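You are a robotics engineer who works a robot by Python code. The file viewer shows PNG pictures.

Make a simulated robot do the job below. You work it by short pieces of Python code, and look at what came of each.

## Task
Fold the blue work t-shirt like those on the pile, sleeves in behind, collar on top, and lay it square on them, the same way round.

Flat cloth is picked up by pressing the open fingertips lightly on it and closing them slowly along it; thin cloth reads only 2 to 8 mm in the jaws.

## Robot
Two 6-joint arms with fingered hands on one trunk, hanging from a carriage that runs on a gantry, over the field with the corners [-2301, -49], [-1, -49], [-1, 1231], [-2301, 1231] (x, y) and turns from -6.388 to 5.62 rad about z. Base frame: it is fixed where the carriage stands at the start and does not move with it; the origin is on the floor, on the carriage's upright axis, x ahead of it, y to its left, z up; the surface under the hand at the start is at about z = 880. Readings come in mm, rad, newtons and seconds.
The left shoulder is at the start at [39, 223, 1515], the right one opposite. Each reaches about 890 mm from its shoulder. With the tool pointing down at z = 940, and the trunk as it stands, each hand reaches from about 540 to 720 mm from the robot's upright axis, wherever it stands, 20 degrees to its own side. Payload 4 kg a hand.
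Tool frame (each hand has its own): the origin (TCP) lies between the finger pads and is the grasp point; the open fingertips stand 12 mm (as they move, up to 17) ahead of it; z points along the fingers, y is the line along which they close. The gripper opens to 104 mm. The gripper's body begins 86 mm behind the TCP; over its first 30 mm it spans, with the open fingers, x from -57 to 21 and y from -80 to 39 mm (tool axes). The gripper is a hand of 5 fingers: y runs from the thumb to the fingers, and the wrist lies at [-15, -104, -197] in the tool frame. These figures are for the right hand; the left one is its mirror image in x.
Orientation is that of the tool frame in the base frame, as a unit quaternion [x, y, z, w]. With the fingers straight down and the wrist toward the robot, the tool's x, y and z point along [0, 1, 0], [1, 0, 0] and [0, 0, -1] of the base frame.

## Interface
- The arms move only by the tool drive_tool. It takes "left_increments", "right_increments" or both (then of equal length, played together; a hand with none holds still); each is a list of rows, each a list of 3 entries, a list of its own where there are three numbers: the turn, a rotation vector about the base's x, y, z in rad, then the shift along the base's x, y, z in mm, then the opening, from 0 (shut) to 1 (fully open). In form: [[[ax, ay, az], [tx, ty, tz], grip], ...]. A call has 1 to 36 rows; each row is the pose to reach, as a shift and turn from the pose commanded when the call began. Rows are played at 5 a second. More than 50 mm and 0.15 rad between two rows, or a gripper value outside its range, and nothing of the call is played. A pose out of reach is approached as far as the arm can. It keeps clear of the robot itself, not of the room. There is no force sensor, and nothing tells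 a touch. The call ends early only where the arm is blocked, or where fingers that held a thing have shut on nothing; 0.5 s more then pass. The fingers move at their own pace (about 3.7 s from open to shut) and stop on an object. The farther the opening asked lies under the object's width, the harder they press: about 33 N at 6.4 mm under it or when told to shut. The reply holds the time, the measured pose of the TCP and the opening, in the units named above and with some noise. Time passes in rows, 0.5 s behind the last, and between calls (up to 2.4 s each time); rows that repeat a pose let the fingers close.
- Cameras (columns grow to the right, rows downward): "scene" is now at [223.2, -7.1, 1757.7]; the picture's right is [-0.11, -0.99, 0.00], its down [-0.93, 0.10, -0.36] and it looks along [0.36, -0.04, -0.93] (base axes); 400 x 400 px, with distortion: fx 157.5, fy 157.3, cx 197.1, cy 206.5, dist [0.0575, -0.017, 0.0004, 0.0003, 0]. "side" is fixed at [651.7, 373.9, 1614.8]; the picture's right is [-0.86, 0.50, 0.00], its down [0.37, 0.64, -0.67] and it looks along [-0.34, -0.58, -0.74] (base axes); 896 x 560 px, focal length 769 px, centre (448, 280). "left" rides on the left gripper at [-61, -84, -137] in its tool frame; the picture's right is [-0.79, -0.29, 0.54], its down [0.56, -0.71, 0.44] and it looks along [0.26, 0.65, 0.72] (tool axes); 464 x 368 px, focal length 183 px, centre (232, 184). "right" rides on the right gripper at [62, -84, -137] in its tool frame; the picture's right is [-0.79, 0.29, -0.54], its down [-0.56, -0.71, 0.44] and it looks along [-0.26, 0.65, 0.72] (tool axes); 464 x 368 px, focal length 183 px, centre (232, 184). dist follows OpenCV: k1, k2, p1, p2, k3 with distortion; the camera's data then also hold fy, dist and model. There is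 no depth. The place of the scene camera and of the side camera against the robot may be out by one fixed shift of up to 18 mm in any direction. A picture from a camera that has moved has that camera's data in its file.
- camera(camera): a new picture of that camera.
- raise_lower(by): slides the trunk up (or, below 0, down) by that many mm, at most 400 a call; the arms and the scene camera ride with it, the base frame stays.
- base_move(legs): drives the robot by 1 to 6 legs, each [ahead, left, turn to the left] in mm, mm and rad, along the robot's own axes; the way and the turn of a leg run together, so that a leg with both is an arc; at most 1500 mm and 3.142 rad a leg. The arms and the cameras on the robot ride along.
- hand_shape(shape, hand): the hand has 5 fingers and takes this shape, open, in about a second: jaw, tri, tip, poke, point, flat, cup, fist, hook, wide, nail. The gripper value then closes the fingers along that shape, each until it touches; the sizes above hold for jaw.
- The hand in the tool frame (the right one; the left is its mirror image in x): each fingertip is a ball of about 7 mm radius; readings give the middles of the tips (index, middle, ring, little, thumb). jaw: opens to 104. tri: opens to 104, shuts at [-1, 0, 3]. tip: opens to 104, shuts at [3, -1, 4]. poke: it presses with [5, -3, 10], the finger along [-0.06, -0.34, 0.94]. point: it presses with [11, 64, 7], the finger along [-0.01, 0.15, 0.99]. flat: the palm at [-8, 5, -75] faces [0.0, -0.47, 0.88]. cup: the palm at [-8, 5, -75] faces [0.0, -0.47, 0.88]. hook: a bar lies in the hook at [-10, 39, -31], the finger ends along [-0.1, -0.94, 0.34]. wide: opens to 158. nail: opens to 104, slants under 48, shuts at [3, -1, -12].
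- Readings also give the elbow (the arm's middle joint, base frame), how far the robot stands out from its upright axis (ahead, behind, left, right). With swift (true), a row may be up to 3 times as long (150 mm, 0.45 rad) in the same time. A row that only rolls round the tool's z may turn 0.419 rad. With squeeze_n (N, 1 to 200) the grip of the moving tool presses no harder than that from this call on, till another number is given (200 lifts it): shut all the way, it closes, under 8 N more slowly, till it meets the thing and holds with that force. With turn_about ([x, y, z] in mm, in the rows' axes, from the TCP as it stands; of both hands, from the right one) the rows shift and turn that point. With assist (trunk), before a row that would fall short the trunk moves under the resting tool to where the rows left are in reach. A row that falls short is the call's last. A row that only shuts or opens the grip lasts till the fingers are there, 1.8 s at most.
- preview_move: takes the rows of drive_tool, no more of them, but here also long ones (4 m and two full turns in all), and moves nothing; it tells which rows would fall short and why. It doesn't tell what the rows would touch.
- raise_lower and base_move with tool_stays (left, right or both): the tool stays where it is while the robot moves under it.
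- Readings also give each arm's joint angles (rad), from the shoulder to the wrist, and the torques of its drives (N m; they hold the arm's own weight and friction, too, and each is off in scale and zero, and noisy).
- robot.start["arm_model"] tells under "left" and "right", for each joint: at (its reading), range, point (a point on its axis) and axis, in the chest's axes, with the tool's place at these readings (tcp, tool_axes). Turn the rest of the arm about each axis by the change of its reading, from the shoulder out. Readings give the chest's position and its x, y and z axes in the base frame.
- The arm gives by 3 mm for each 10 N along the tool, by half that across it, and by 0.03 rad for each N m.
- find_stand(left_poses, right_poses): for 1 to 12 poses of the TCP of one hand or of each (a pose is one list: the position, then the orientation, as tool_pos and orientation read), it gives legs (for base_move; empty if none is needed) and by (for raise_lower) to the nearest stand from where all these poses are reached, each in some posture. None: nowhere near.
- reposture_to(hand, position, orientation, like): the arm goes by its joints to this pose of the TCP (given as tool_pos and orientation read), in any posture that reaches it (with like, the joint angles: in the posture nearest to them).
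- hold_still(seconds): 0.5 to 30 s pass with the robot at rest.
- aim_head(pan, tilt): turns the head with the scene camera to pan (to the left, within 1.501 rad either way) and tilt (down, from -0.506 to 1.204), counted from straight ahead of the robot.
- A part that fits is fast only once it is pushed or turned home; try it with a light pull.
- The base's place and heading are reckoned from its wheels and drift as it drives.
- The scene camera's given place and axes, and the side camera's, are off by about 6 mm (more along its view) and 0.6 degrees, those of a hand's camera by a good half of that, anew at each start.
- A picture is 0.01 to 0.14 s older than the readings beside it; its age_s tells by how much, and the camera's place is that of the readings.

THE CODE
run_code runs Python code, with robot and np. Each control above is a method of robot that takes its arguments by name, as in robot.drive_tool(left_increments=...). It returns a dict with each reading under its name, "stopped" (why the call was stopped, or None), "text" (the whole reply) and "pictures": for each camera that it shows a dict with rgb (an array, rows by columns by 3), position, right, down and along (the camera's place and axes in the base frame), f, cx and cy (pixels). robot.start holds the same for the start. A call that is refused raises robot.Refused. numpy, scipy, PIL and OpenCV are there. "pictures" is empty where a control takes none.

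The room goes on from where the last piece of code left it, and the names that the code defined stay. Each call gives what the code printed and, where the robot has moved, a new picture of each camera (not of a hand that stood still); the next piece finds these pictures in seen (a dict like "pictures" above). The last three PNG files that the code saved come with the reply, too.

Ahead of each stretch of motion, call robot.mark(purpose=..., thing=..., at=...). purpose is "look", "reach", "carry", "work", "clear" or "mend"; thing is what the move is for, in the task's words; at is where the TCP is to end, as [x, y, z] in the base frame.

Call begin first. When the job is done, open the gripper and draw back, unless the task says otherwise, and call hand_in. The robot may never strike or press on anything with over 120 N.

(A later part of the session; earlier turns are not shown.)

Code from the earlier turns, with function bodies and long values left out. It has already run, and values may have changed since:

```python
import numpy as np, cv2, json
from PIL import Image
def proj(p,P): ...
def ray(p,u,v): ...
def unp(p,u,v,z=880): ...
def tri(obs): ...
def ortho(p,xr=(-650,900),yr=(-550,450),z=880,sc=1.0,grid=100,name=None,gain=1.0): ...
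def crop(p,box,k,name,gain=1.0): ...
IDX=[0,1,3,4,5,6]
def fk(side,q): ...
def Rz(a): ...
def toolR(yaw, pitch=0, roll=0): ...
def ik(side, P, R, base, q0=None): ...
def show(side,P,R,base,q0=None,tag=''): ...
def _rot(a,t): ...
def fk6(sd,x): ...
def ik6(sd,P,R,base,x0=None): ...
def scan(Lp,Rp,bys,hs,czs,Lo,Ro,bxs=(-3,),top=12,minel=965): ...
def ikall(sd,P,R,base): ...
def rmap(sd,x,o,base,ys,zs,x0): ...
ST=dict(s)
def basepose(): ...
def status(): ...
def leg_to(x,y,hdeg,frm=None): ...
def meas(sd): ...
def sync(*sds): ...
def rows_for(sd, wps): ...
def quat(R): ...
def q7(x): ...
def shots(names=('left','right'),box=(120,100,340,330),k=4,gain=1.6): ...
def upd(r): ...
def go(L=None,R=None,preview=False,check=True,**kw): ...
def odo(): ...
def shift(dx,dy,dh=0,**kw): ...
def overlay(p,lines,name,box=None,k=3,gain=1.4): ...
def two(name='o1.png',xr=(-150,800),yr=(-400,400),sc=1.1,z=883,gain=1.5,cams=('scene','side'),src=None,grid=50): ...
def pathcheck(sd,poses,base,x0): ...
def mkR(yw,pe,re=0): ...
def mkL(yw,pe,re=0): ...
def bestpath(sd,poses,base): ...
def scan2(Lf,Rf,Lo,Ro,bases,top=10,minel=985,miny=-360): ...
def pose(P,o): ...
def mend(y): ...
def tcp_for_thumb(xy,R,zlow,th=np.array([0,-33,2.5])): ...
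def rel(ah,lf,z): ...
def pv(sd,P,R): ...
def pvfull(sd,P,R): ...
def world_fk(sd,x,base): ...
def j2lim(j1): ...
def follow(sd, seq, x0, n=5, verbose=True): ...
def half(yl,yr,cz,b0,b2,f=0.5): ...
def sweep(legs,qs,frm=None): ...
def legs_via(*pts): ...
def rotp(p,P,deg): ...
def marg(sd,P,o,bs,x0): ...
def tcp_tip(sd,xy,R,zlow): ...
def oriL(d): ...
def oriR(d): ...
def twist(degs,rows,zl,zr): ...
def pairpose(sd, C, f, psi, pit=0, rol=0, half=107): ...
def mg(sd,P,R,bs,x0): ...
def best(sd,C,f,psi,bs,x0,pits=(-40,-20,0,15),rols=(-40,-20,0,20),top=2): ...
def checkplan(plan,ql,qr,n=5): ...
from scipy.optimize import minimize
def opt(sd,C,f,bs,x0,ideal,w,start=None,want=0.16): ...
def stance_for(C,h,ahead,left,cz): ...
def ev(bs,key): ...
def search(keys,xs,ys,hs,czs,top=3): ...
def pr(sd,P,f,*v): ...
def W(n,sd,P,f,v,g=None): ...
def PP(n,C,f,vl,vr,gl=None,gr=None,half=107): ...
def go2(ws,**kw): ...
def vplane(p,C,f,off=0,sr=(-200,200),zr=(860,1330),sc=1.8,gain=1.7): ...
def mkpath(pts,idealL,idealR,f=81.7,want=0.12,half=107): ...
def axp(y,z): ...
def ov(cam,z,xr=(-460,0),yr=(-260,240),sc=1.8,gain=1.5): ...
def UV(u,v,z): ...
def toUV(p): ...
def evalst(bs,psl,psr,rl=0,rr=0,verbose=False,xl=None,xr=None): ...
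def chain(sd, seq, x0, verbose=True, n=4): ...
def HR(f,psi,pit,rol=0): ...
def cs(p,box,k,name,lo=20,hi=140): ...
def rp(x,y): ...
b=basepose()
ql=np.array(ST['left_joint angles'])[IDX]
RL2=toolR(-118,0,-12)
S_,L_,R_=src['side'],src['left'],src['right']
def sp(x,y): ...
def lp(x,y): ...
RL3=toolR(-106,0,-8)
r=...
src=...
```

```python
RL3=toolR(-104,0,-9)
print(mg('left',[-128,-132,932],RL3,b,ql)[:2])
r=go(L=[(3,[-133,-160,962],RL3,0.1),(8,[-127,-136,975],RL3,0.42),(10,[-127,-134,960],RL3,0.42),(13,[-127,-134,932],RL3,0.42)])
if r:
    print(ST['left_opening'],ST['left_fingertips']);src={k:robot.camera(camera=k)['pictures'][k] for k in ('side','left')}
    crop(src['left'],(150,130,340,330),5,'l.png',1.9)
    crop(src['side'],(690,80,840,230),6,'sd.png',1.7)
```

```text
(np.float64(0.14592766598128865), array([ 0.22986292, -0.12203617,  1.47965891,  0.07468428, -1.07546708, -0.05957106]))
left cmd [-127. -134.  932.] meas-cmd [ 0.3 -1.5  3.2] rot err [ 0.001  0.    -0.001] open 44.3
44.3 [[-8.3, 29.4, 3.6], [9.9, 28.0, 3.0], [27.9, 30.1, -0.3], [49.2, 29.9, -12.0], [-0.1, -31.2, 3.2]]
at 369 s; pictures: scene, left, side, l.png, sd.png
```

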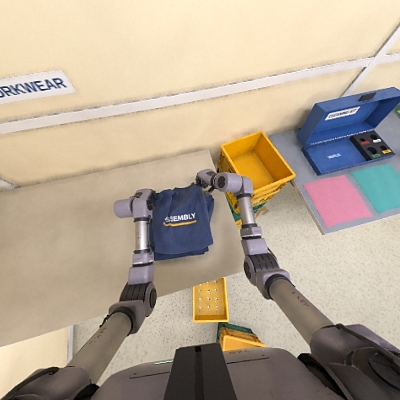

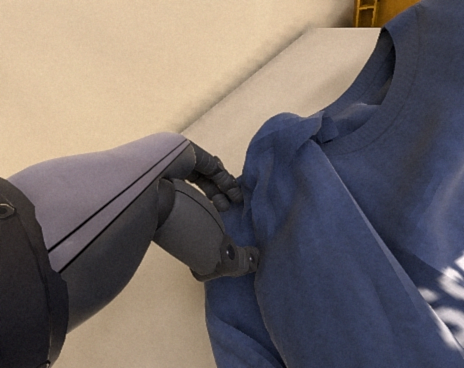

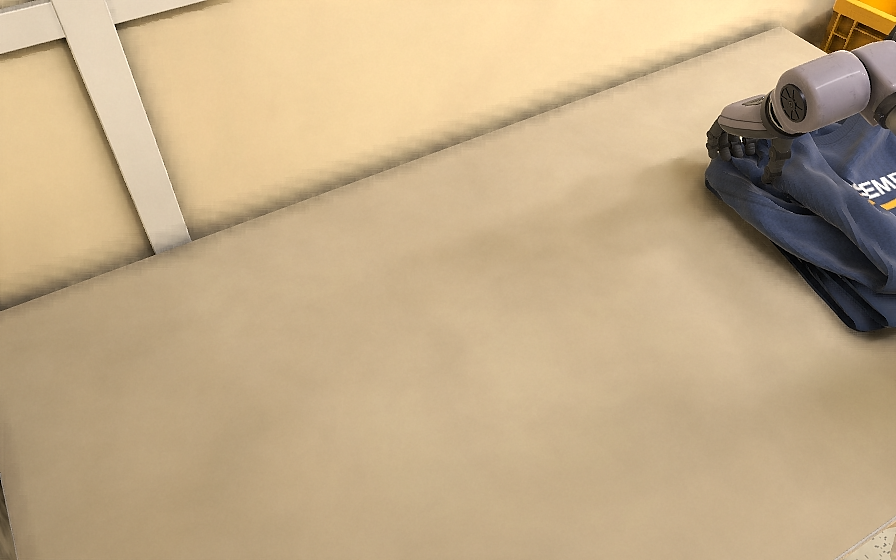

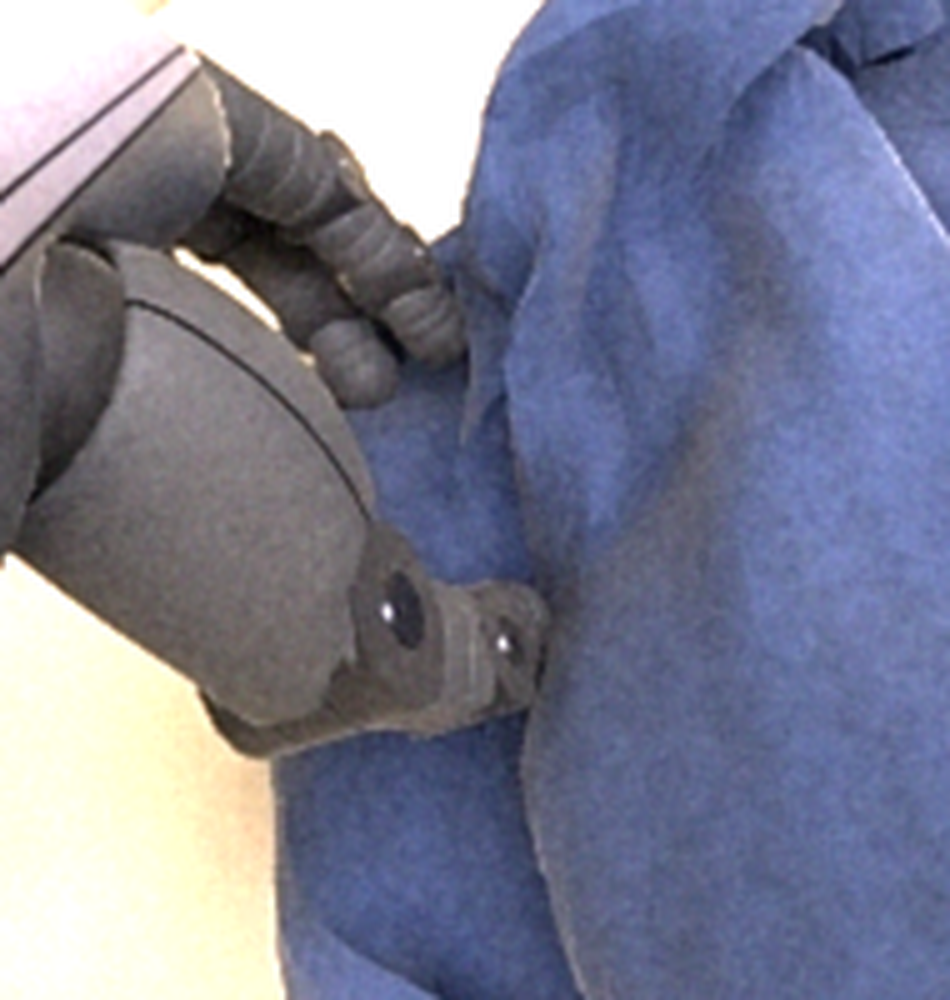

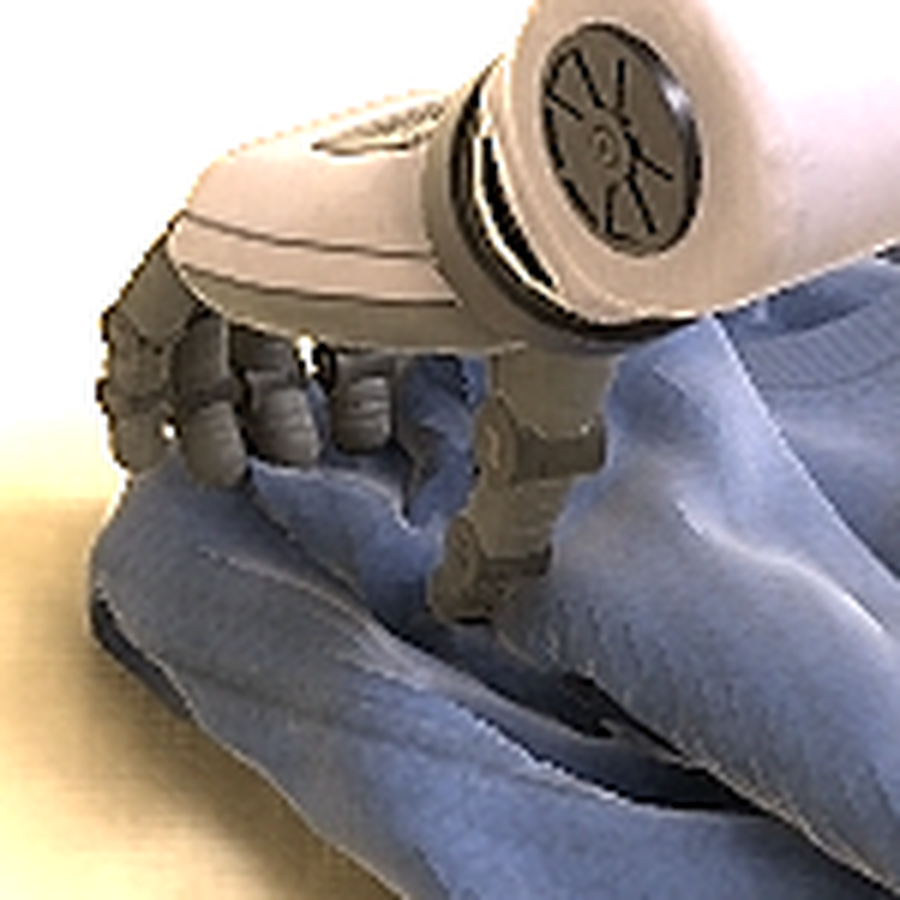

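```python
r=go(L=[(11,[-129,-153,934.5],RL3,0.0),(14,[-129,-153,935],RL3,0.0)])
if r and ST['left_opening']>0.8:
    robot.mark(purpose='mend',thing='blue work t-shirt, sleeve top',at=[-90,-150,1015])
    r=go(L=[(3,[-127,-153,960],RL3,0.0),(8,[-90,-150,1015],toolR(-106,3,-6),0.0)])
src={k:robot.camera(camera=k)['pictures'][k] for k in ('side','left','right')}
crop(src['left'],(150,60,464,368),3,'l.png',1.9)
crop(src['side'],(660,60,896,290),4,'sd.png',1.7)
```

```text
left cmd [-129. -153.  935.] meas-cmd [0.2 0.2 0.3] rot err [ 0.001  0.    -0.001] open 5.0
left cmd [ -90. -150. 1015.] meas-cmd [-0.1  0.4  0.3] rot err [ 0.001  0.003 -0.003] open 4.1
at 375 s; pictures: scene, left, side, l.png, sd.png
```

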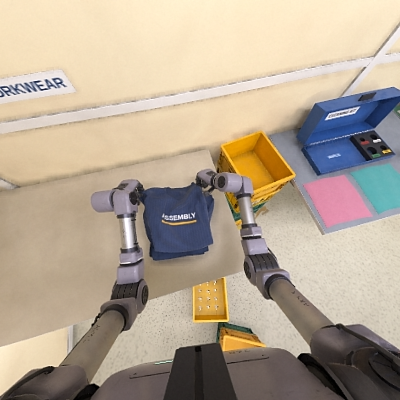

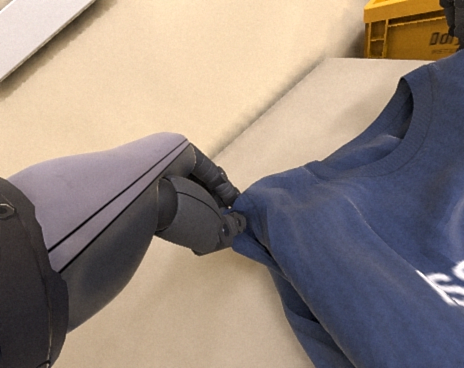

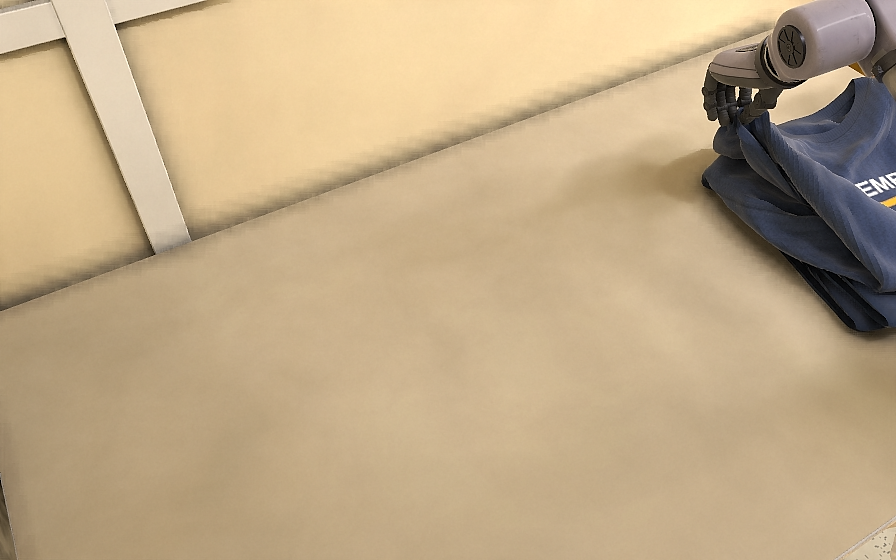

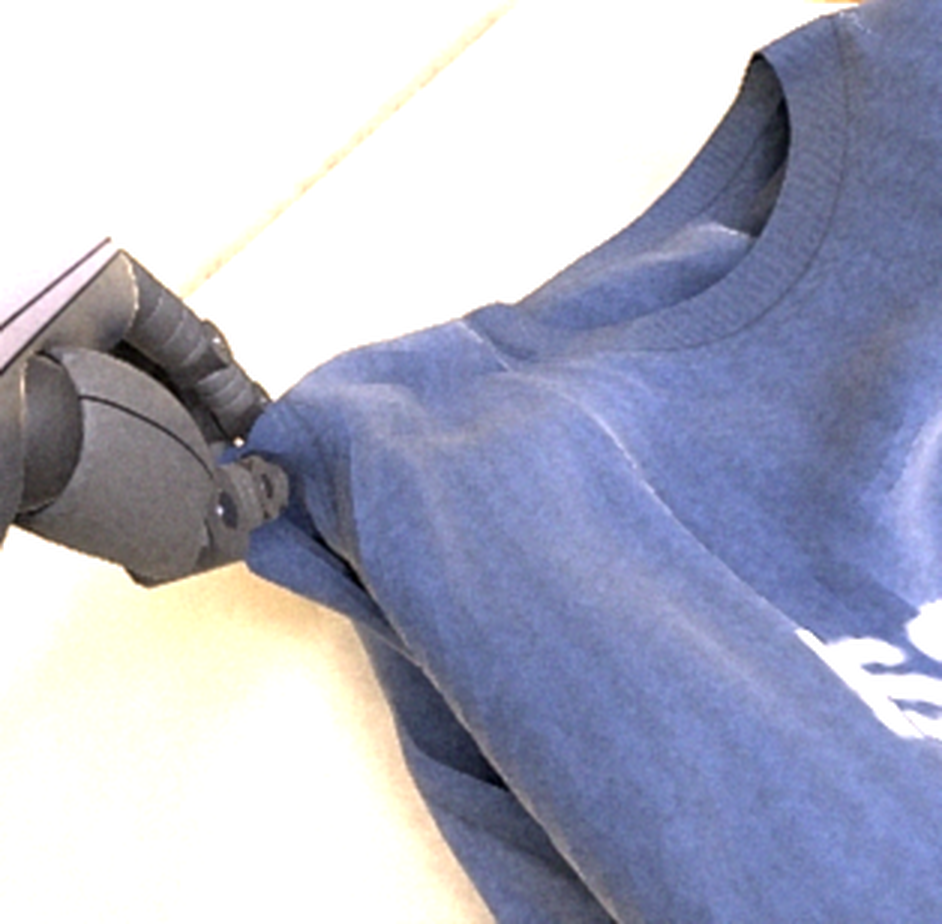

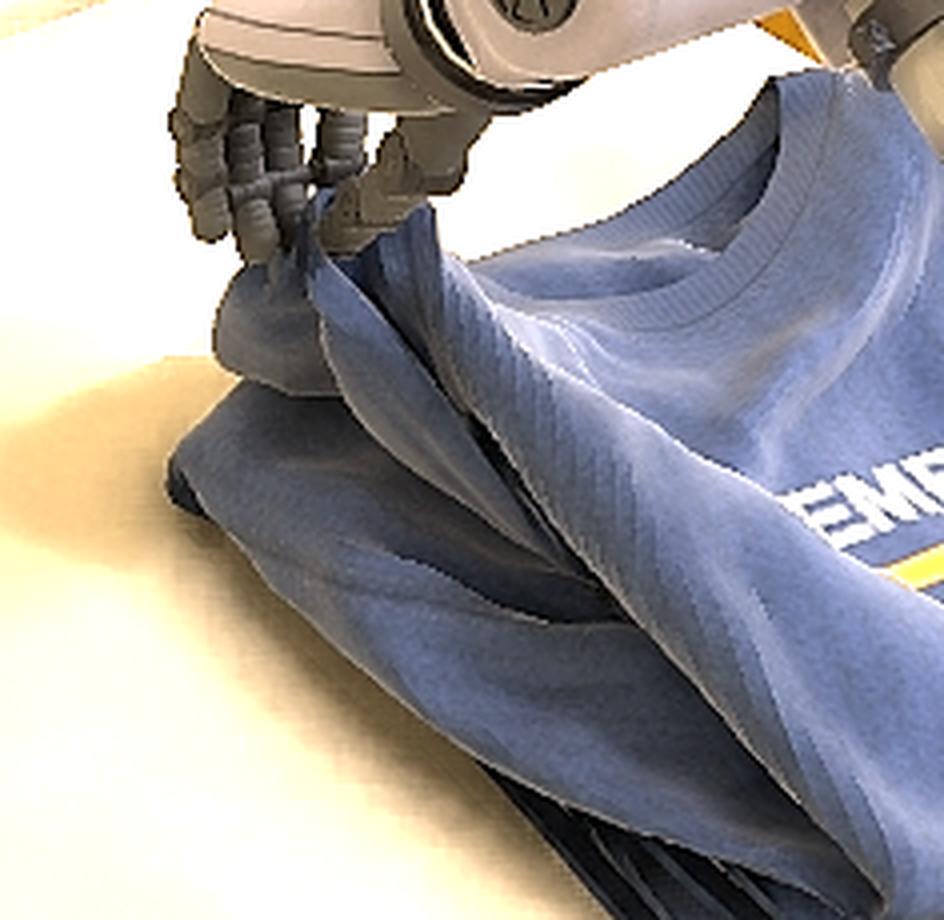

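```python
b=basepose();ql=np.array(ST['left_joint angles'])[IDX];qr=np.array(ST['right_joint angles'])[IDX]
f_=b[2]
Lw=[(8,rel(560,235,1130),HR(f_,-7,15,-4),0.0),(16,rel(560,235,1280),HR(f_,-7,35,-2),0.0),(22,rel(570,235,1392),HR(f_,-7,50,0),0.0)]
Rw=[(8,rel(560,-105,1160),HR(f_,25,15,8),0.0),(16,rel(560,-117,1328),HR(f_,27,35,6),0.0),(22,rel(570,-119,1440),HR(f_,28,50,6),0.0)]
ml,_=chain('left',[(w[1],w[2],b) for w in Lw],ql);mr,_=chain('right',[(w[1],w[2],b) for w in Rw],qr)
if min(ml+mr)>0.03:
    robot.mark(purpose='mend',thing='blue work t-shirt',at=rel(570,235,1568))
    r=go(L=Lw,R=Rw)
    if r and not r['stopped']:
        r=upd(robot.raise_lower(by=172));sync();status()
        src={k:robot.camera(camera=k)['pictures'][k] for k in ('scene','side','left','right')}
        crop(src['scene'],(60,60,340,340),3,'sc.png',1.4)
```

```text
l [ -74. -141. 1130.] [-218.  449.  -99. 1449.] m 0.30 [ 0.24 -0.05  2.03  0.08 -1.37 -0.09] elb [ -38.  267. 1122.] miny -41
l [ -74. -141. 1280.] [-218.  449.  -99. 1449.] m 0.16 [ 0.34 -0.12  2.29  0.01 -1.38 -0.16] elb [ -66.  241. 1136.] miny -2
l [ -76. -151. 1392.] [-218.  449.  -99. 1449.] m 0.17 [ 0.5  -0.15  2.35 -0.01 -1.33 -0.22] elb [ -85.  196. 1164.] miny 5
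r [-410.  -88. 1160.] [-218.  449.  -99. 1449.] m 0.14 [ 0.32  0.08  1.92 -2.72  1.35  2.85] elb [-494.  313. 1133.] miny 16
r [-422.  -86. 1328.] [-218.  449.  -99. 1449.] m 0.11 [ 0.51  0.13  2.18 -2.73  1.43  2.9 ] elb [-521.  262. 1166.] miny 55
r [-425.  -95. 1440.] [-218.  449.  -99. 1449.] m 0.11 [ 0.68  0.13  2.22 -2.75  1.39  2.88] elb [-528.  216. 1203.] miny 64
left cmd [ -75.6 -150.8 1392. ] meas-cmd [ 0.5 -0.   0. ] rot err [-0.001  0.001 -0.002] open 4.1
right cmd [-425.3  -95.3 1440. ] meas-cmd [0.5 0.5 0.2] rot err [0.003 0.002 0.002] open 1.8
left [-75.9, -150.9, 1563.3] open 4.1 q [ 0.494 -0.152  2.346 -0.002 -1.33  -0.225] elbow [-85.0, 197.0, 1336.0] tq [13.15 -2.37  6.01 -0.25  1.17  0.03]
right [-424.7, -95.3, 1611.6] open 1.8 q [ 0.684  0.134  2.218 -2.745  1.395  2.88 ] elbow [-528.0, 215.0, 1376.0] tq [21.64  0.75  2.29  0.27 -1.13  0.05]
base [-218.3, 448.4, -1.728] chest [-218.5, 449.0, 1621.1] t 383.3
at 384 s; pictures: scene, right, left, side, sc.png
```

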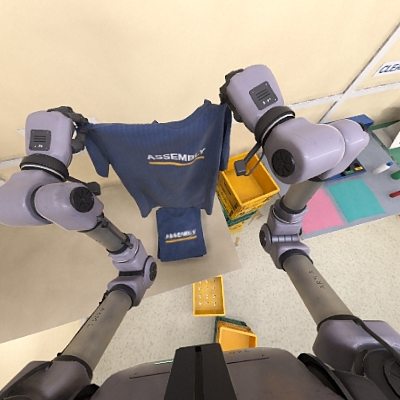

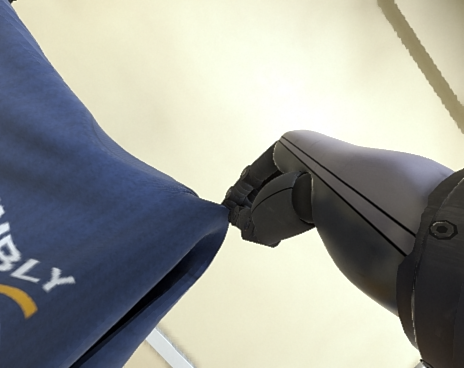

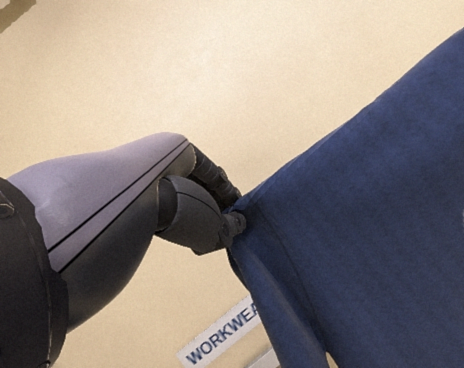

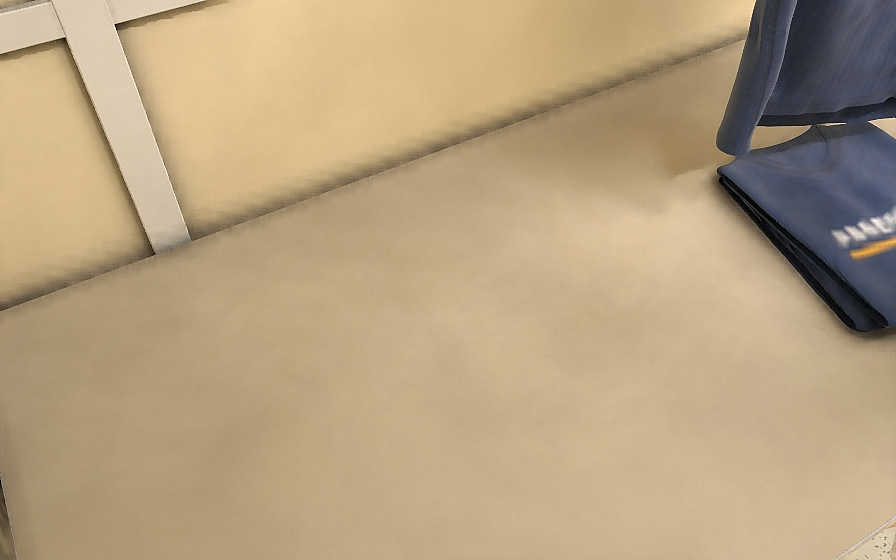

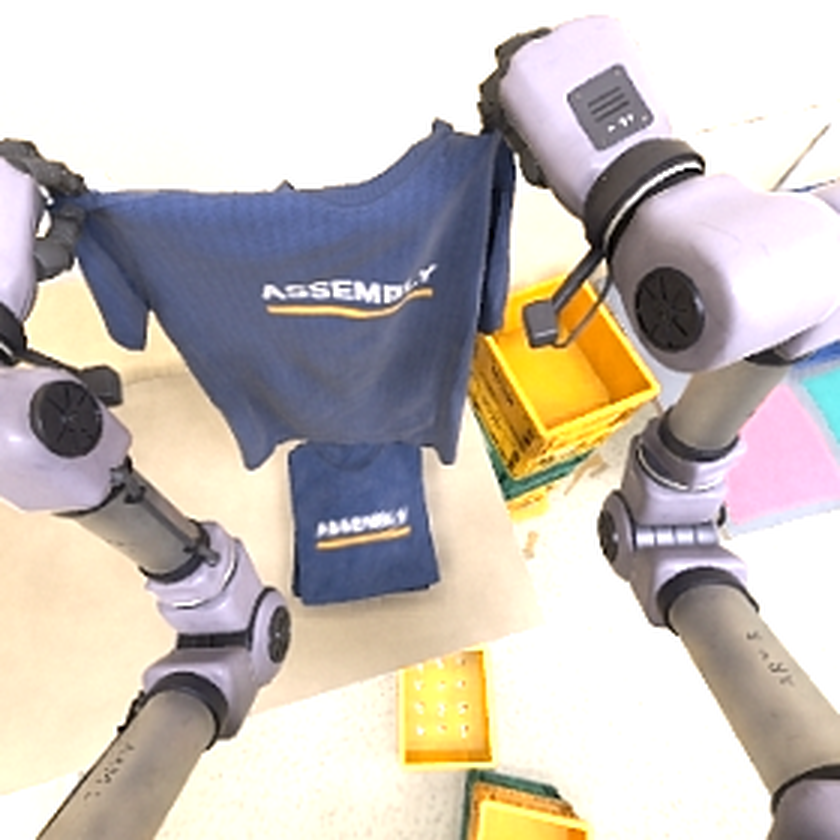

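```python
S_,L_,R_,C_=src['side'],src['left'],src['right'],src['scene']
PLp,PRp=meas('left')[0],meas('right')[0]
def vpl(p,A,B_,s=(-150,520),zr=(860,1700),sc=1.0,gain=1.5,off=0):
    e=(B_-A)[:2];e=e/np.linalg.norm(e);n=np.array([-e[1],e[0]])
    ss=np.arange(s[0],s[1],1/sc);zs=np.arange(zr[1],zr[0],-1/sc);Z,S=np.meshgrid(zs,ss,indexing='ij')
    P=np.stack([A[0]+S*e[0]+off*n[0],A[1]+S*e[1]+off*n[1],Z],-1)
    uv=np.nan_to_num(proj(p,P),nan=-10).astype(np.float32)
    im=np.clip(cv2.remap(p['rgb'],uv[...,0]-.5,uv[...,1]-.5,cv2.INTER_CUBIC).astype(float)*gain,0,255).astype(np.uint8).copy()
    for z in range(int(np.ceil(zr[0]/100))*100,zr[1],100):
        r_=int((zr[1]-z)*sc);cv2.line(im,(0,r_),(im.shape[1],r_),(0,255,0),1);cv2.putText(im,str(z),(2,r_-2),0,0.45,(255,0,0),1)
    for x in range(int(np.ceil(s[0]/100))*100,s[1],100):
        c=int((x-s[0])*sc);cv2.line(im,(c,0),(c,im.shape[0]),(0,255,0),1);cv2.putText(im,str(x),(c+2,12),0,0.45,(255,0,0),1)
    return im
Image.fromarray(np.hstack([vpl(C_,PLp,PRp),vpl(S_,PLp,PRp)])).save('o1.png')
Image.fromarray(np.hstack([ov('scene',910),ov('side',910)])).save('o2.png')
print(tri([(S_,735,155),(C_,60+252/3,60+468/3)]))
crop(S_,(680,0,896,200),4,'sd.png',1.9)
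```

```text
(array([ -43.5, -111.6, 1002.5]), [6.0, 6.0])
at 384 s; pictures: o1.png, o2.png, sd.png
```

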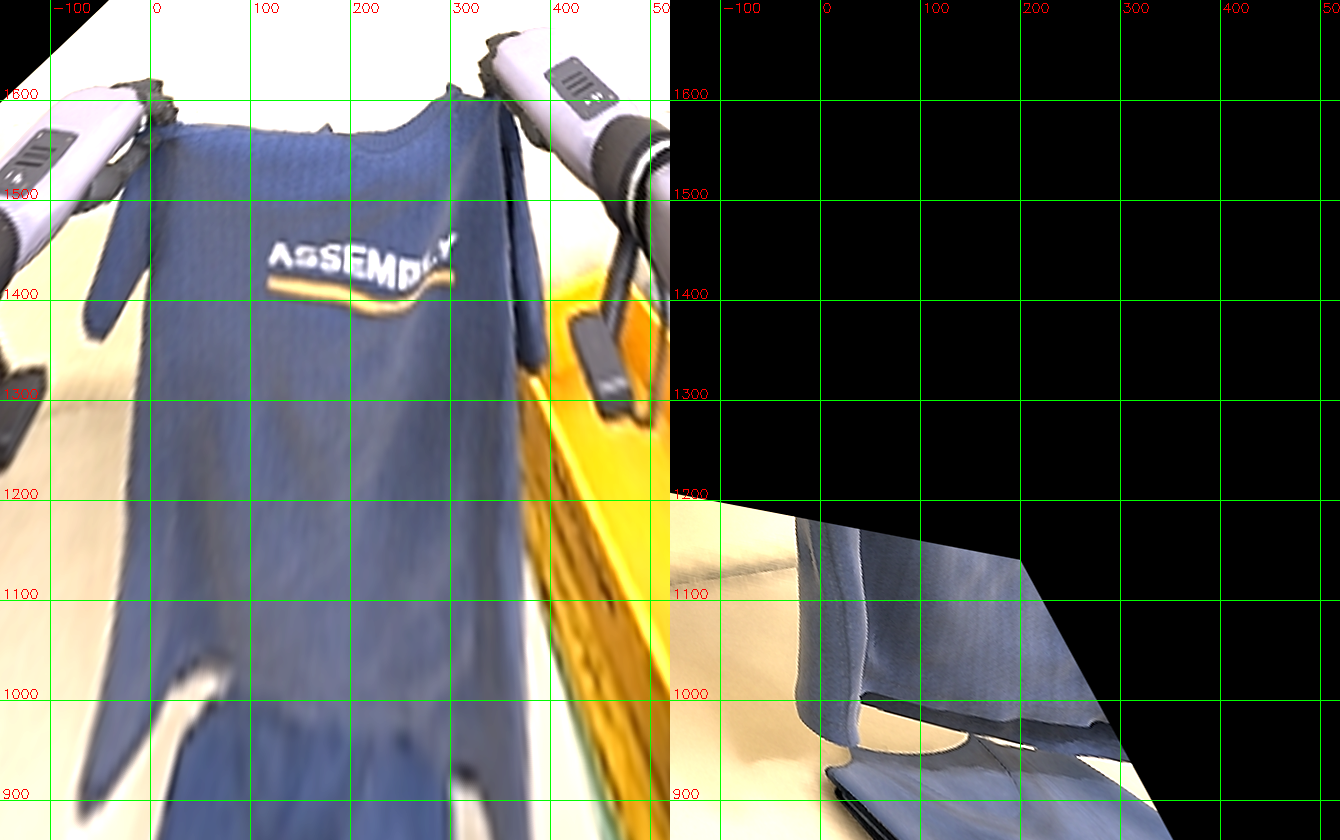

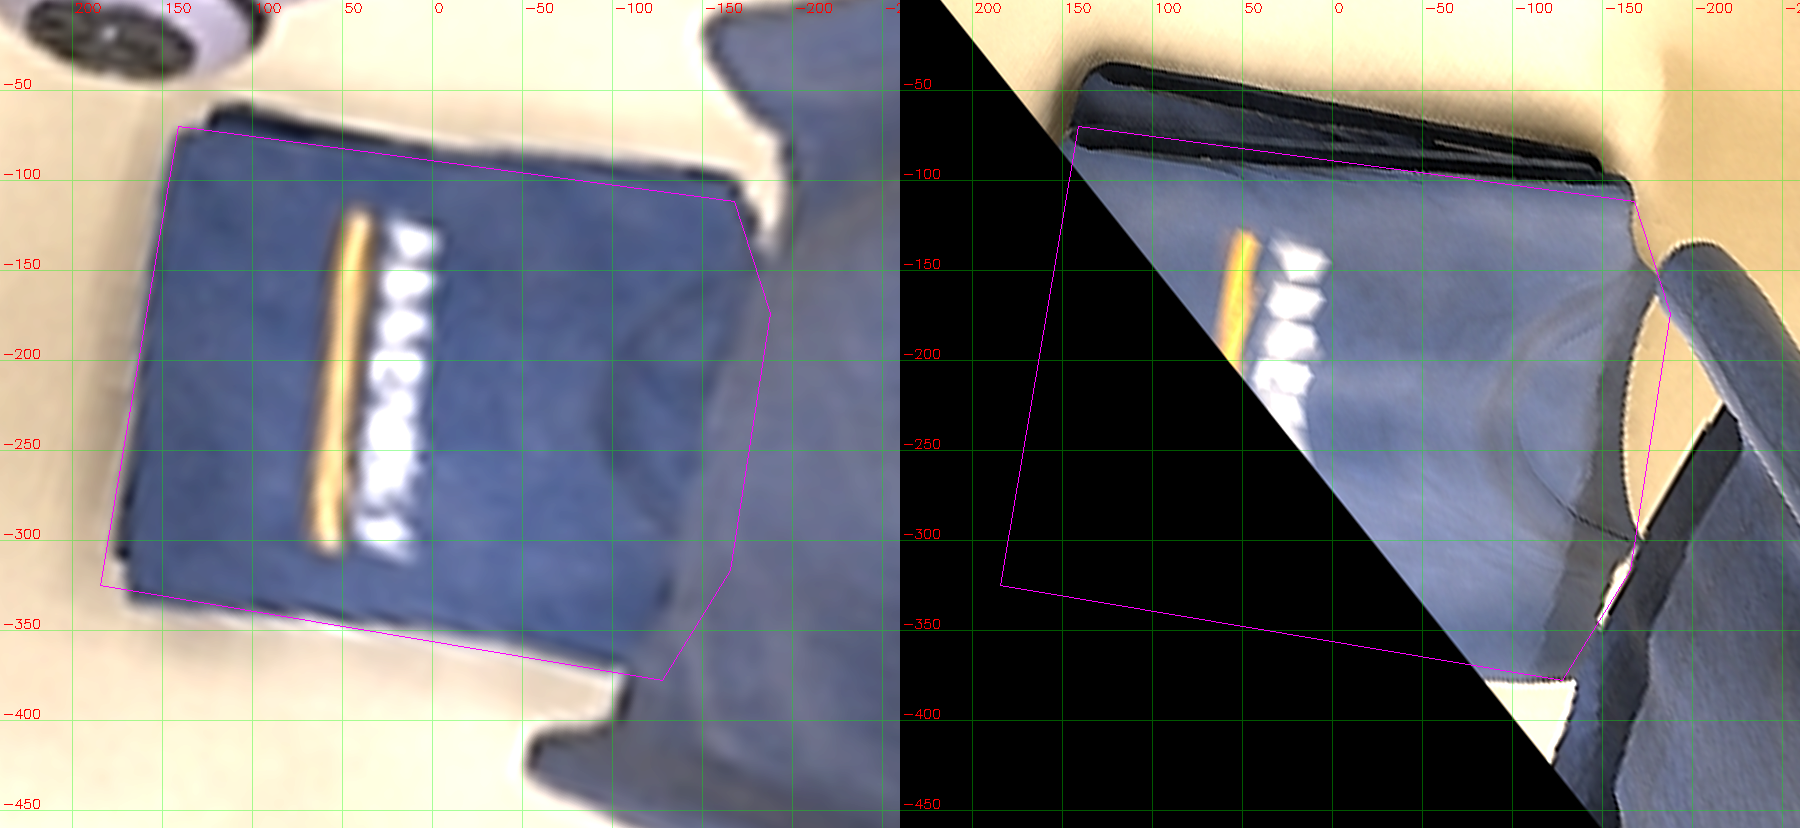

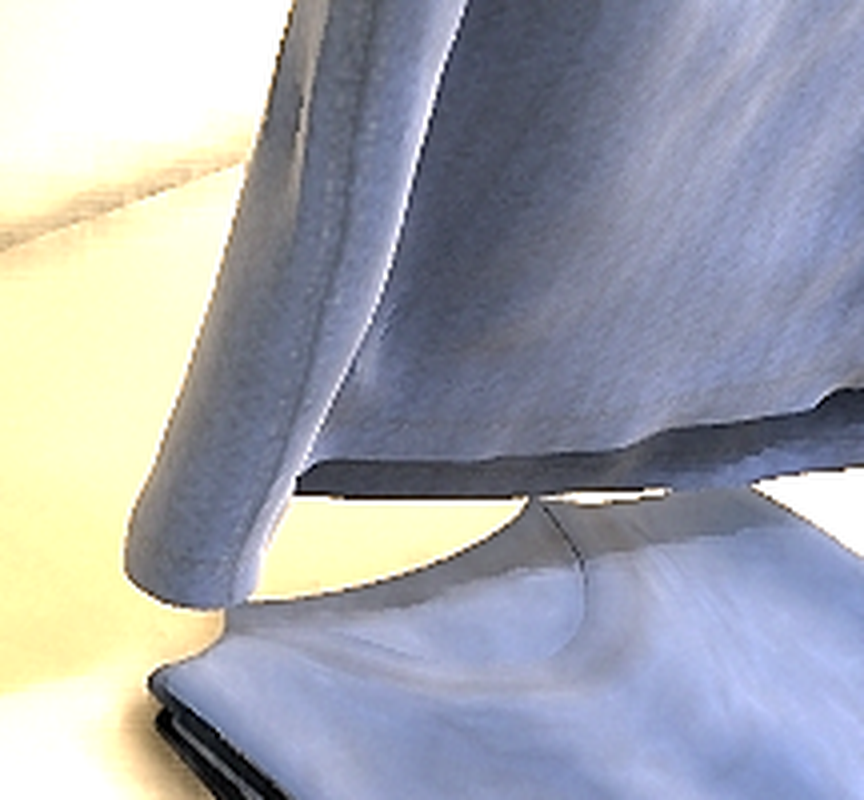

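```python
ql=np.array(ST['left_joint angles'])[IDX];qr=np.array(ST['right_joint angles'])[IDX]
def best_o(sd,P,f,bs,x0,ideal,w=(12,15,10),want=0.14):
    ideal=np.array(ideal,float);w=np.array(w,float)
    def cost(v):
        m,x,W_=mg(sd,P,HR(f,*v),bs,x0)
        return (((v-ideal)/w)**2).sum()+(max(0,want-m)/0.025)**2+(max(0,-345-W_[2:,1].min())/10)**2
    res=min([minimize(cost,s_,method='Nelder-Mead',options=dict(initial_simplex=np.vstack([s_,s_+np.diag([8,12,8])]),xatol=1,fatol=0.02,maxfev=120)) for s_ in (ideal,ideal+[0,-20,0],ideal+[0,20,0])],key=lambda r_:r_.fun)
    m,x,W_=mg(sd,P,HR(f,*res.x),bs,x0)
    return res.x.round().astype(int).tolist(),round(float(m),2),x
for by_ in (560,590):
    bs=(-3,by_,-90,1621);xl,xr=ql,qr
    for y,z,pit in [(-205,1560,60),(-110,1470,50),(-20,1385,40),(70,1300,28),(160,1218,15),(60,1130,10)]:
        a_=best_o('left',[300,y,z-85],-90,bs,xl,(-7,pit,0));c_=best_o('right',[-52,y,z],-90,bs,xr,(28,pit,6));xl,xr=a_[2],c_[2]
        print(by_,y,z,a_[:2],xl.round(2),c_[:2],xr.round(2))
```

```text
560 -205 1560 ([-7, 60, 0], 0.35) [ 0.61  0.12  1.52  0.3  -0.45 -0.27] ([29, 63, 6], 0.14) [ 0.76 -0.13  1.4  -2.72  0.52  2.37]
560 -110 1470 ([-7, 50, 0], 0.49) [ 0.3   0.15  1.81  0.22 -0.59 -0.14] ([31, 56, 7], 0.14) [ 0.43 -0.16  1.75 -2.72  0.67  2.34]
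560 -20 1385 ([-7, 40, 0], 0.53) [ 0.02  0.18  1.99  0.19 -0.66 -0.07] ([34, 39, 11], 0.14) [ 0.21 -0.13  1.98 -2.72  0.95  2.48]
560 70 1300 ([-7, 28, 0], 0.44) [-0.22  0.2   2.07  0.18 -0.71 -0.03] ([32, 26, 11], 0.14) [-0.04 -0.13  2.1  -2.72  1.06  2.51]
560 160 1218 ([-7, 15, 0], 0.44) [-0.4   0.21  2.07  0.18 -0.75 -0.03] ([30, 13, 10], 0.14) [-0.28 -0.13  2.15 -2.72  1.09  2.52]
560 60 1130 ([-7, 10, 0], 0.52) [-0.03  0.12  1.54  0.24 -0.69 -0.19] ([29, 11, 7], 0.14) [ 0.   -0.09  1.63 -2.72  0.9   2.47]
590 -205 1560 ([-7, 60, 0], 0.29) [ 0.69  0.11  1.38  0.35 -0.39 -0.33] ([28, 60, 6], 0.14) [ 0.86 -0.12  1.24 -2.72  0.5   2.39]
590 -110 1470 ([-7, 50, 0], 0.46) [ 0.38  0.14  1.7   0.24 -0.56 -0.18] ([31, 55, 7], 0.14) [ 0.51 -0.14  1.63 -2.72  0.65  2.37]
590 -20 1385 ([-7, 40, 0], 0.56) [ 0.11  0.16  1.89  0.21 -0.66 -0.11] ([34, 41, 9], 0.14) [ 0.27 -0.13  1.87 -2.72  0.88  2.43]
590 70 1300 ([-7, 28, 0], 0.52) [-0.12  0.19  1.99  0.19 -0.73 -0.07] ([32, 29, 10], 0.14) [ 0.02 -0.12  2.02 -2.72  0.99  2.49]
590 160 1218 ([-7, 15, 0], 0.5) [-0.31  0.19  2.01  0.2  -0.79 -0.06] ([31, 16, 10], 0.14) [-0.21 -0.12  2.08 -2.72  1.05  2.5 ]
590 60 1130 ([-7, 10, 0], 0.51) [ 0.06  0.11  1.44  0.24 -0.69 -0.21] ([29, 11, 7], 0.14) [ 0.09 -0.09  1.53 -2.72  0.88  2.49]
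at 384 s; pictures: none, as the robot has not moved
```

```python
lg=legs_via((-4,590,-90));print(sweep(lg,{'left':ql,'right':qr}))
robot.mark(purpose='mend',thing='blue work t-shirt',at=[300,-205,1505])
r=upd(robot.base_move(legs=lg));sync();status()
r=go(L=[(14,[300,-205,1505],HR(-90,-7,58,0),0.0)],R=[(14,[-52,-205,1590],HR(-90,29,62,6),0.0)])
if r:
    status();src={k:robot.camera(camera=k)['pictures'][k] for k in ('scene','side','left','right')}
    crop(src['scene'],(80,40,320,280),4,'sc.png',1.4)
```

```text
[(-4, 590, np.float64(-90.0), 'miny', -200, 'maxx', 320)]
left [234.3, 21.6, 1563.8] open 4.1 q [ 0.496 -0.15   2.346 -0.002 -1.33  -0.225] elbow [170.0, 363.0, 1336.0] tq [13.64 -3.11  5.72 -0.36  1.19  0.08]
right [-119.0, 20.6, 1611.7] open 1.6 q [ 0.679  0.134  2.22  -2.749  1.386  2.875] elbow [-270.0, 312.0, 1375.0] tq [21.23  1.55  2.3   0.33 -1.38  0.01]
base [-1.2, 590.4, -1.565] chest [-2.1, 591.1, 1621.2] t 386.5
left cmd [ 300. -205. 1505.] meas-cmd [-0.3  0.2  0.2] rot err [0.007 0.    0.003] open 4.0
right cmd [ -52. -205. 1590.] meas-cmd [-0.2  0.4  0.2] rot err [ 0.001  0.001 -0.001] open 1.6
left [299.7, -204.8, 1505.2] open 4.0 q [ 0.752  0.098  1.396  0.283 -0.508 -0.269] elbow [256.0, 296.0, 1392.0] tq [20.31  1.66  9.74 -0.86  1.16  0.  ]
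right [-52.2, -204.6, 1590.2] open 1.6 q [ 0.899 -0.108  1.255 -2.721  0.515  2.382] elbow [-186.0, 264.0, 1432.0] tq [30.39 -1.53  5.83  1.27 -1.13 -0.03]
base [-0.7, 590.6, -1.565] chest [-1.5, 591.4, 1621.2] t 390.7
at 392 s; pictures: scene, right, left, side, sc.png
```

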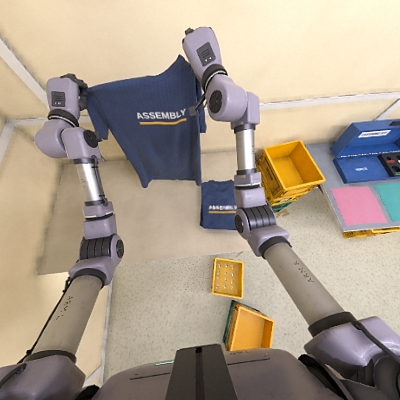

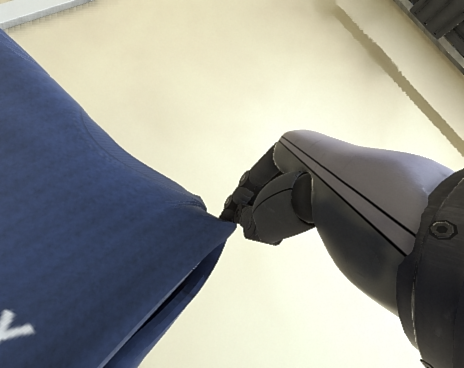

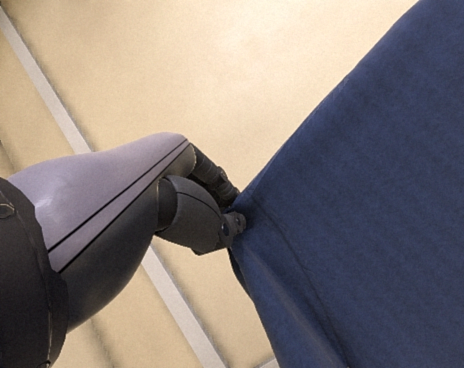

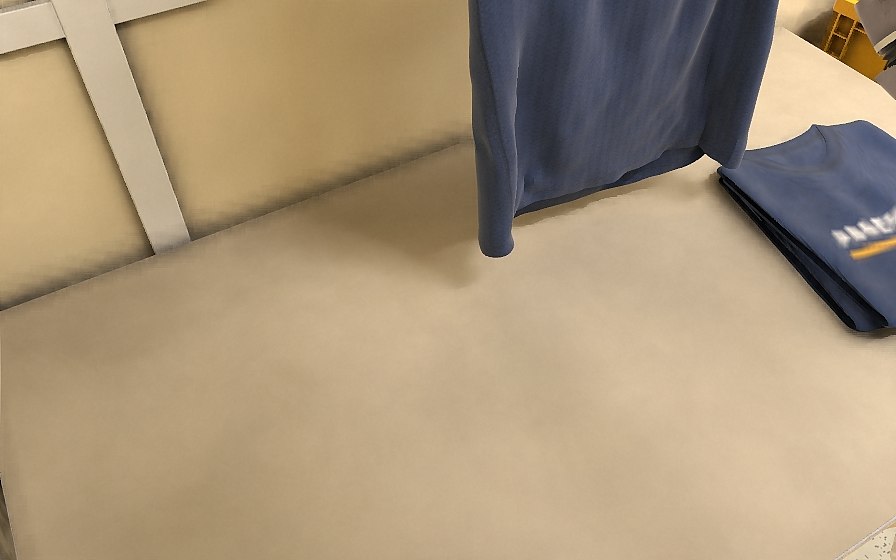

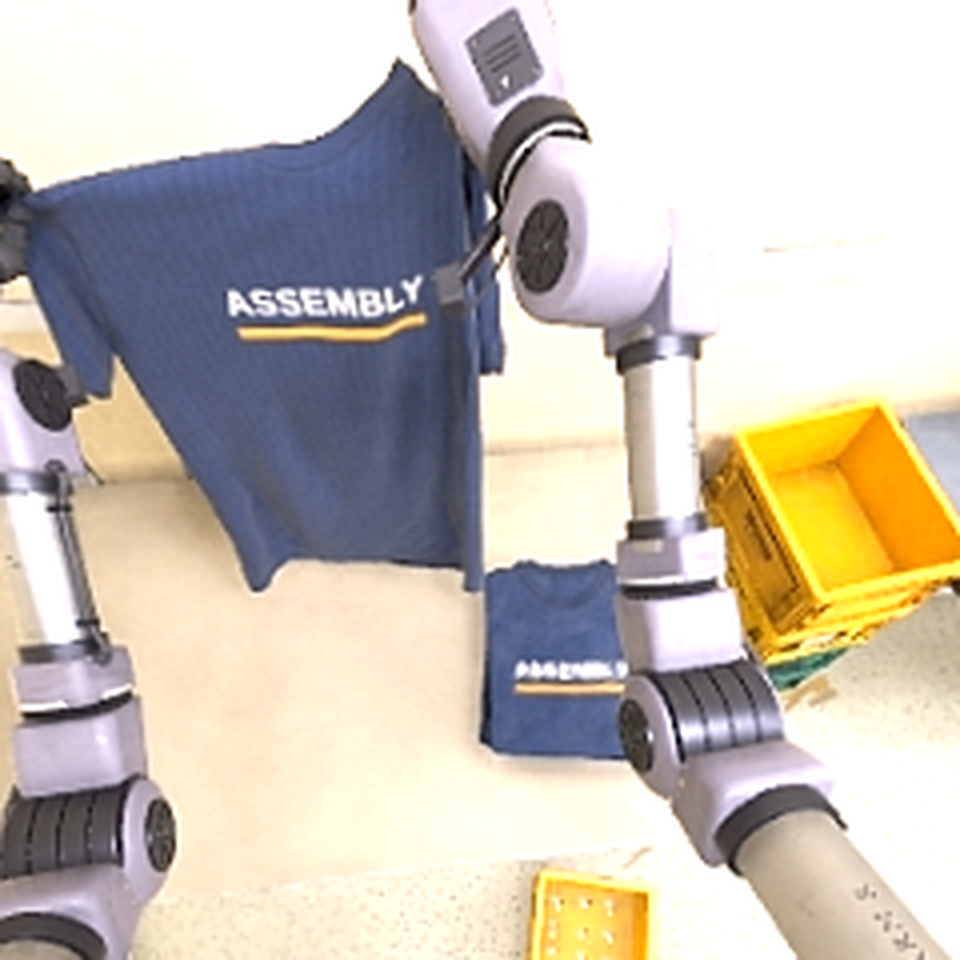

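```python
pts_=[(4,-188,1546,-6,(-7,57,0),(29,60,6)),(12,-72,1440,-45,(-7,45,0),(31,48,7)),(20,45,1330,-48,(-7,30,0),(32,31,9)),(29,165,1222,-48,(-7,14,0),(31,15,9))]
Lw=[(n_,[300+dx,y,z-85],HR(-90,*vl),0.0) for n_,y,z,dx,vl,vr in pts_];Rw=[(n_,[-52+dx,y,z],HR(-90,*vr),0.0) for n_,y,z,dx,vl,vr in pts_]
robot.mark(purpose='work',thing='blue work t-shirt, lower half',at=[252,165,1137])
r=go(L=Lw,R=Rw)
if r:
    status();src={k:robot.camera(camera=k)['pictures'][k] for k in ('scene','side','left','right')}
    two('o1.png',xr=(-250,450),yr=(-330,300),sc=1.3,z=884,src=src)
```

```text
STOPPED: stopped in row 29 (right hand): the held thing left the tool; the commanded pose is now the measured one
left cmd [ 252.  165. 1137.] meas-cmd [ 0.1 -8.6  7.8] rot err [-0.021 -0.006  0.002] open 4.0
right cmd [-100.  165. 1222.] meas-cmd [-0.4 -7.5  8.1] rot err [-0.019  0.     0.003] open 0.0
left [252.1, 156.4, 1144.8] open 4.0 q [-0.272 -0.026  2.047  0.082 -0.871 -0.18 ] elbow [212.0, 616.0, 1282.0] tq [ 3.3  -0.79  9.53 -0.77  1.    0.07]
right [-100.4, 157.5, 1230.1] open 0.0 q [-0.164  0.122  2.101 -2.59   1.056  2.649] elbow [-266.0, 576.0, 1279.0] tq [ 8.35 -0.26  6.06  1.53 -0.76 -0.12]
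base [-0.7, 590.6, -1.565] chest [-1.6, 591.3, 1621.2] t 397.9
at 399 s; pictures: scene, right, left, side, o1.png
```

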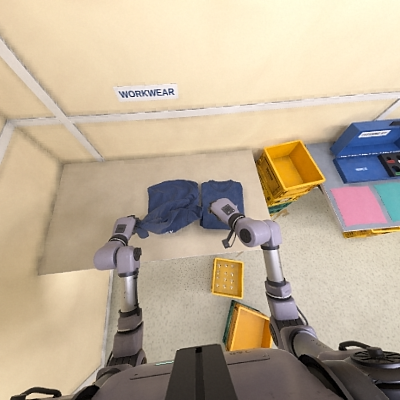

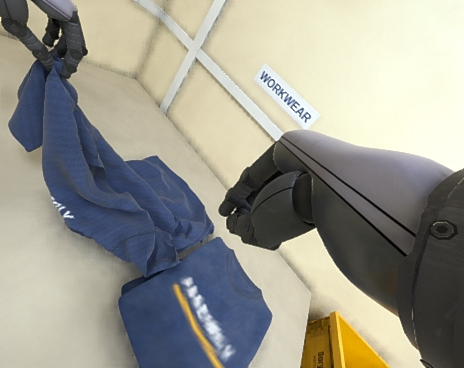

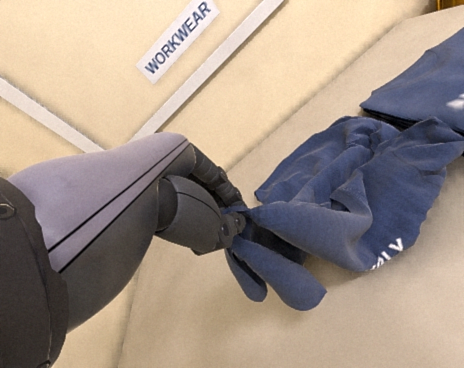

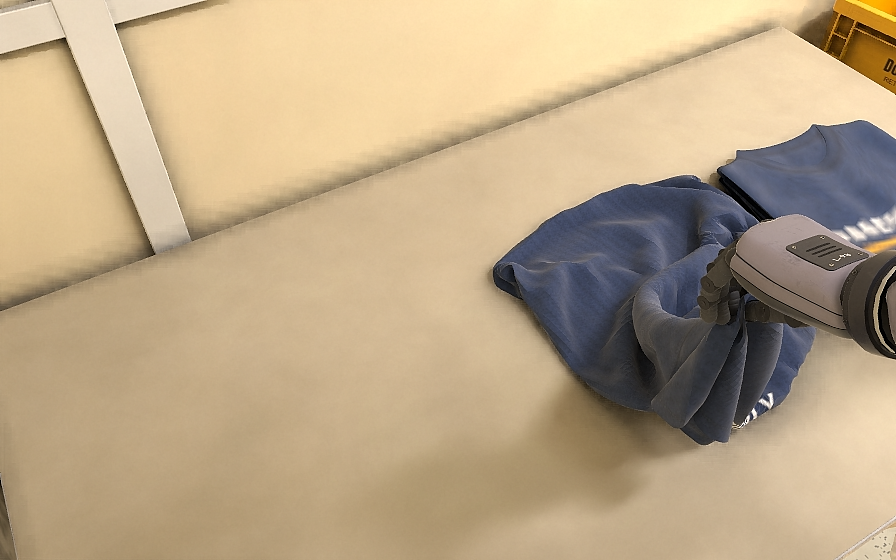

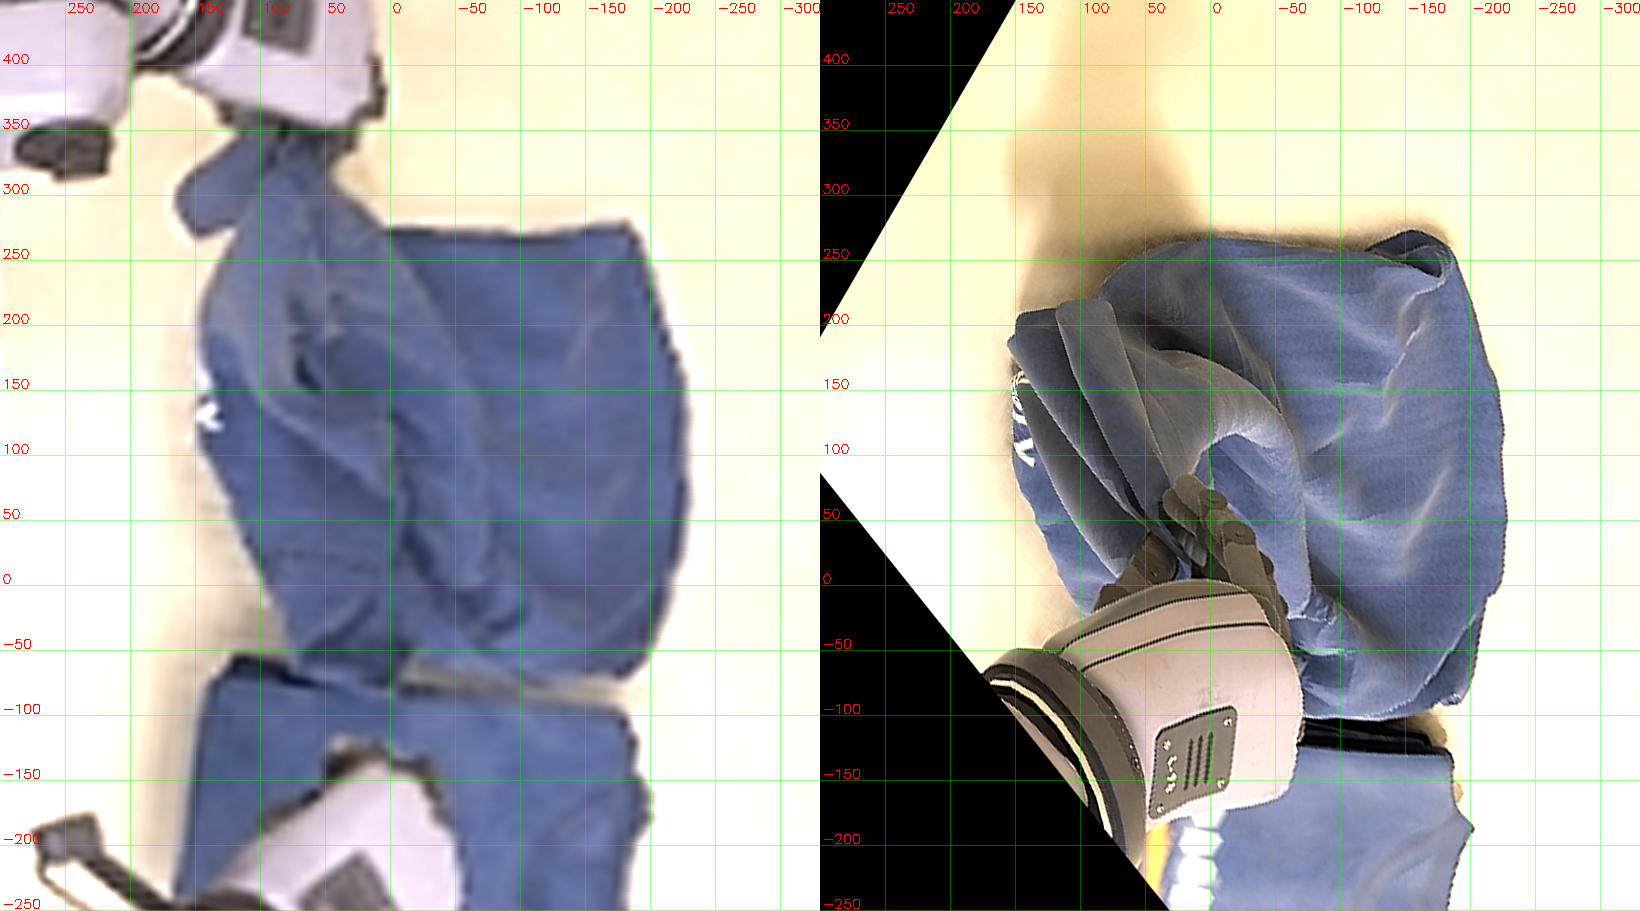

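```python
S_,L_,R_,C_=src['side'],src['left'],src['right'],src['scene']
cs(R_,(0,40,230,300),4,'r.png',35,115)
cs(L_,(225,90,464,320),4,'l.png',25,115)
cs(S_,(480,160,830,460),3,'sd.png',25,130)
```

```text
at 399 s; pictures: r.png, l.png, sd.png
```

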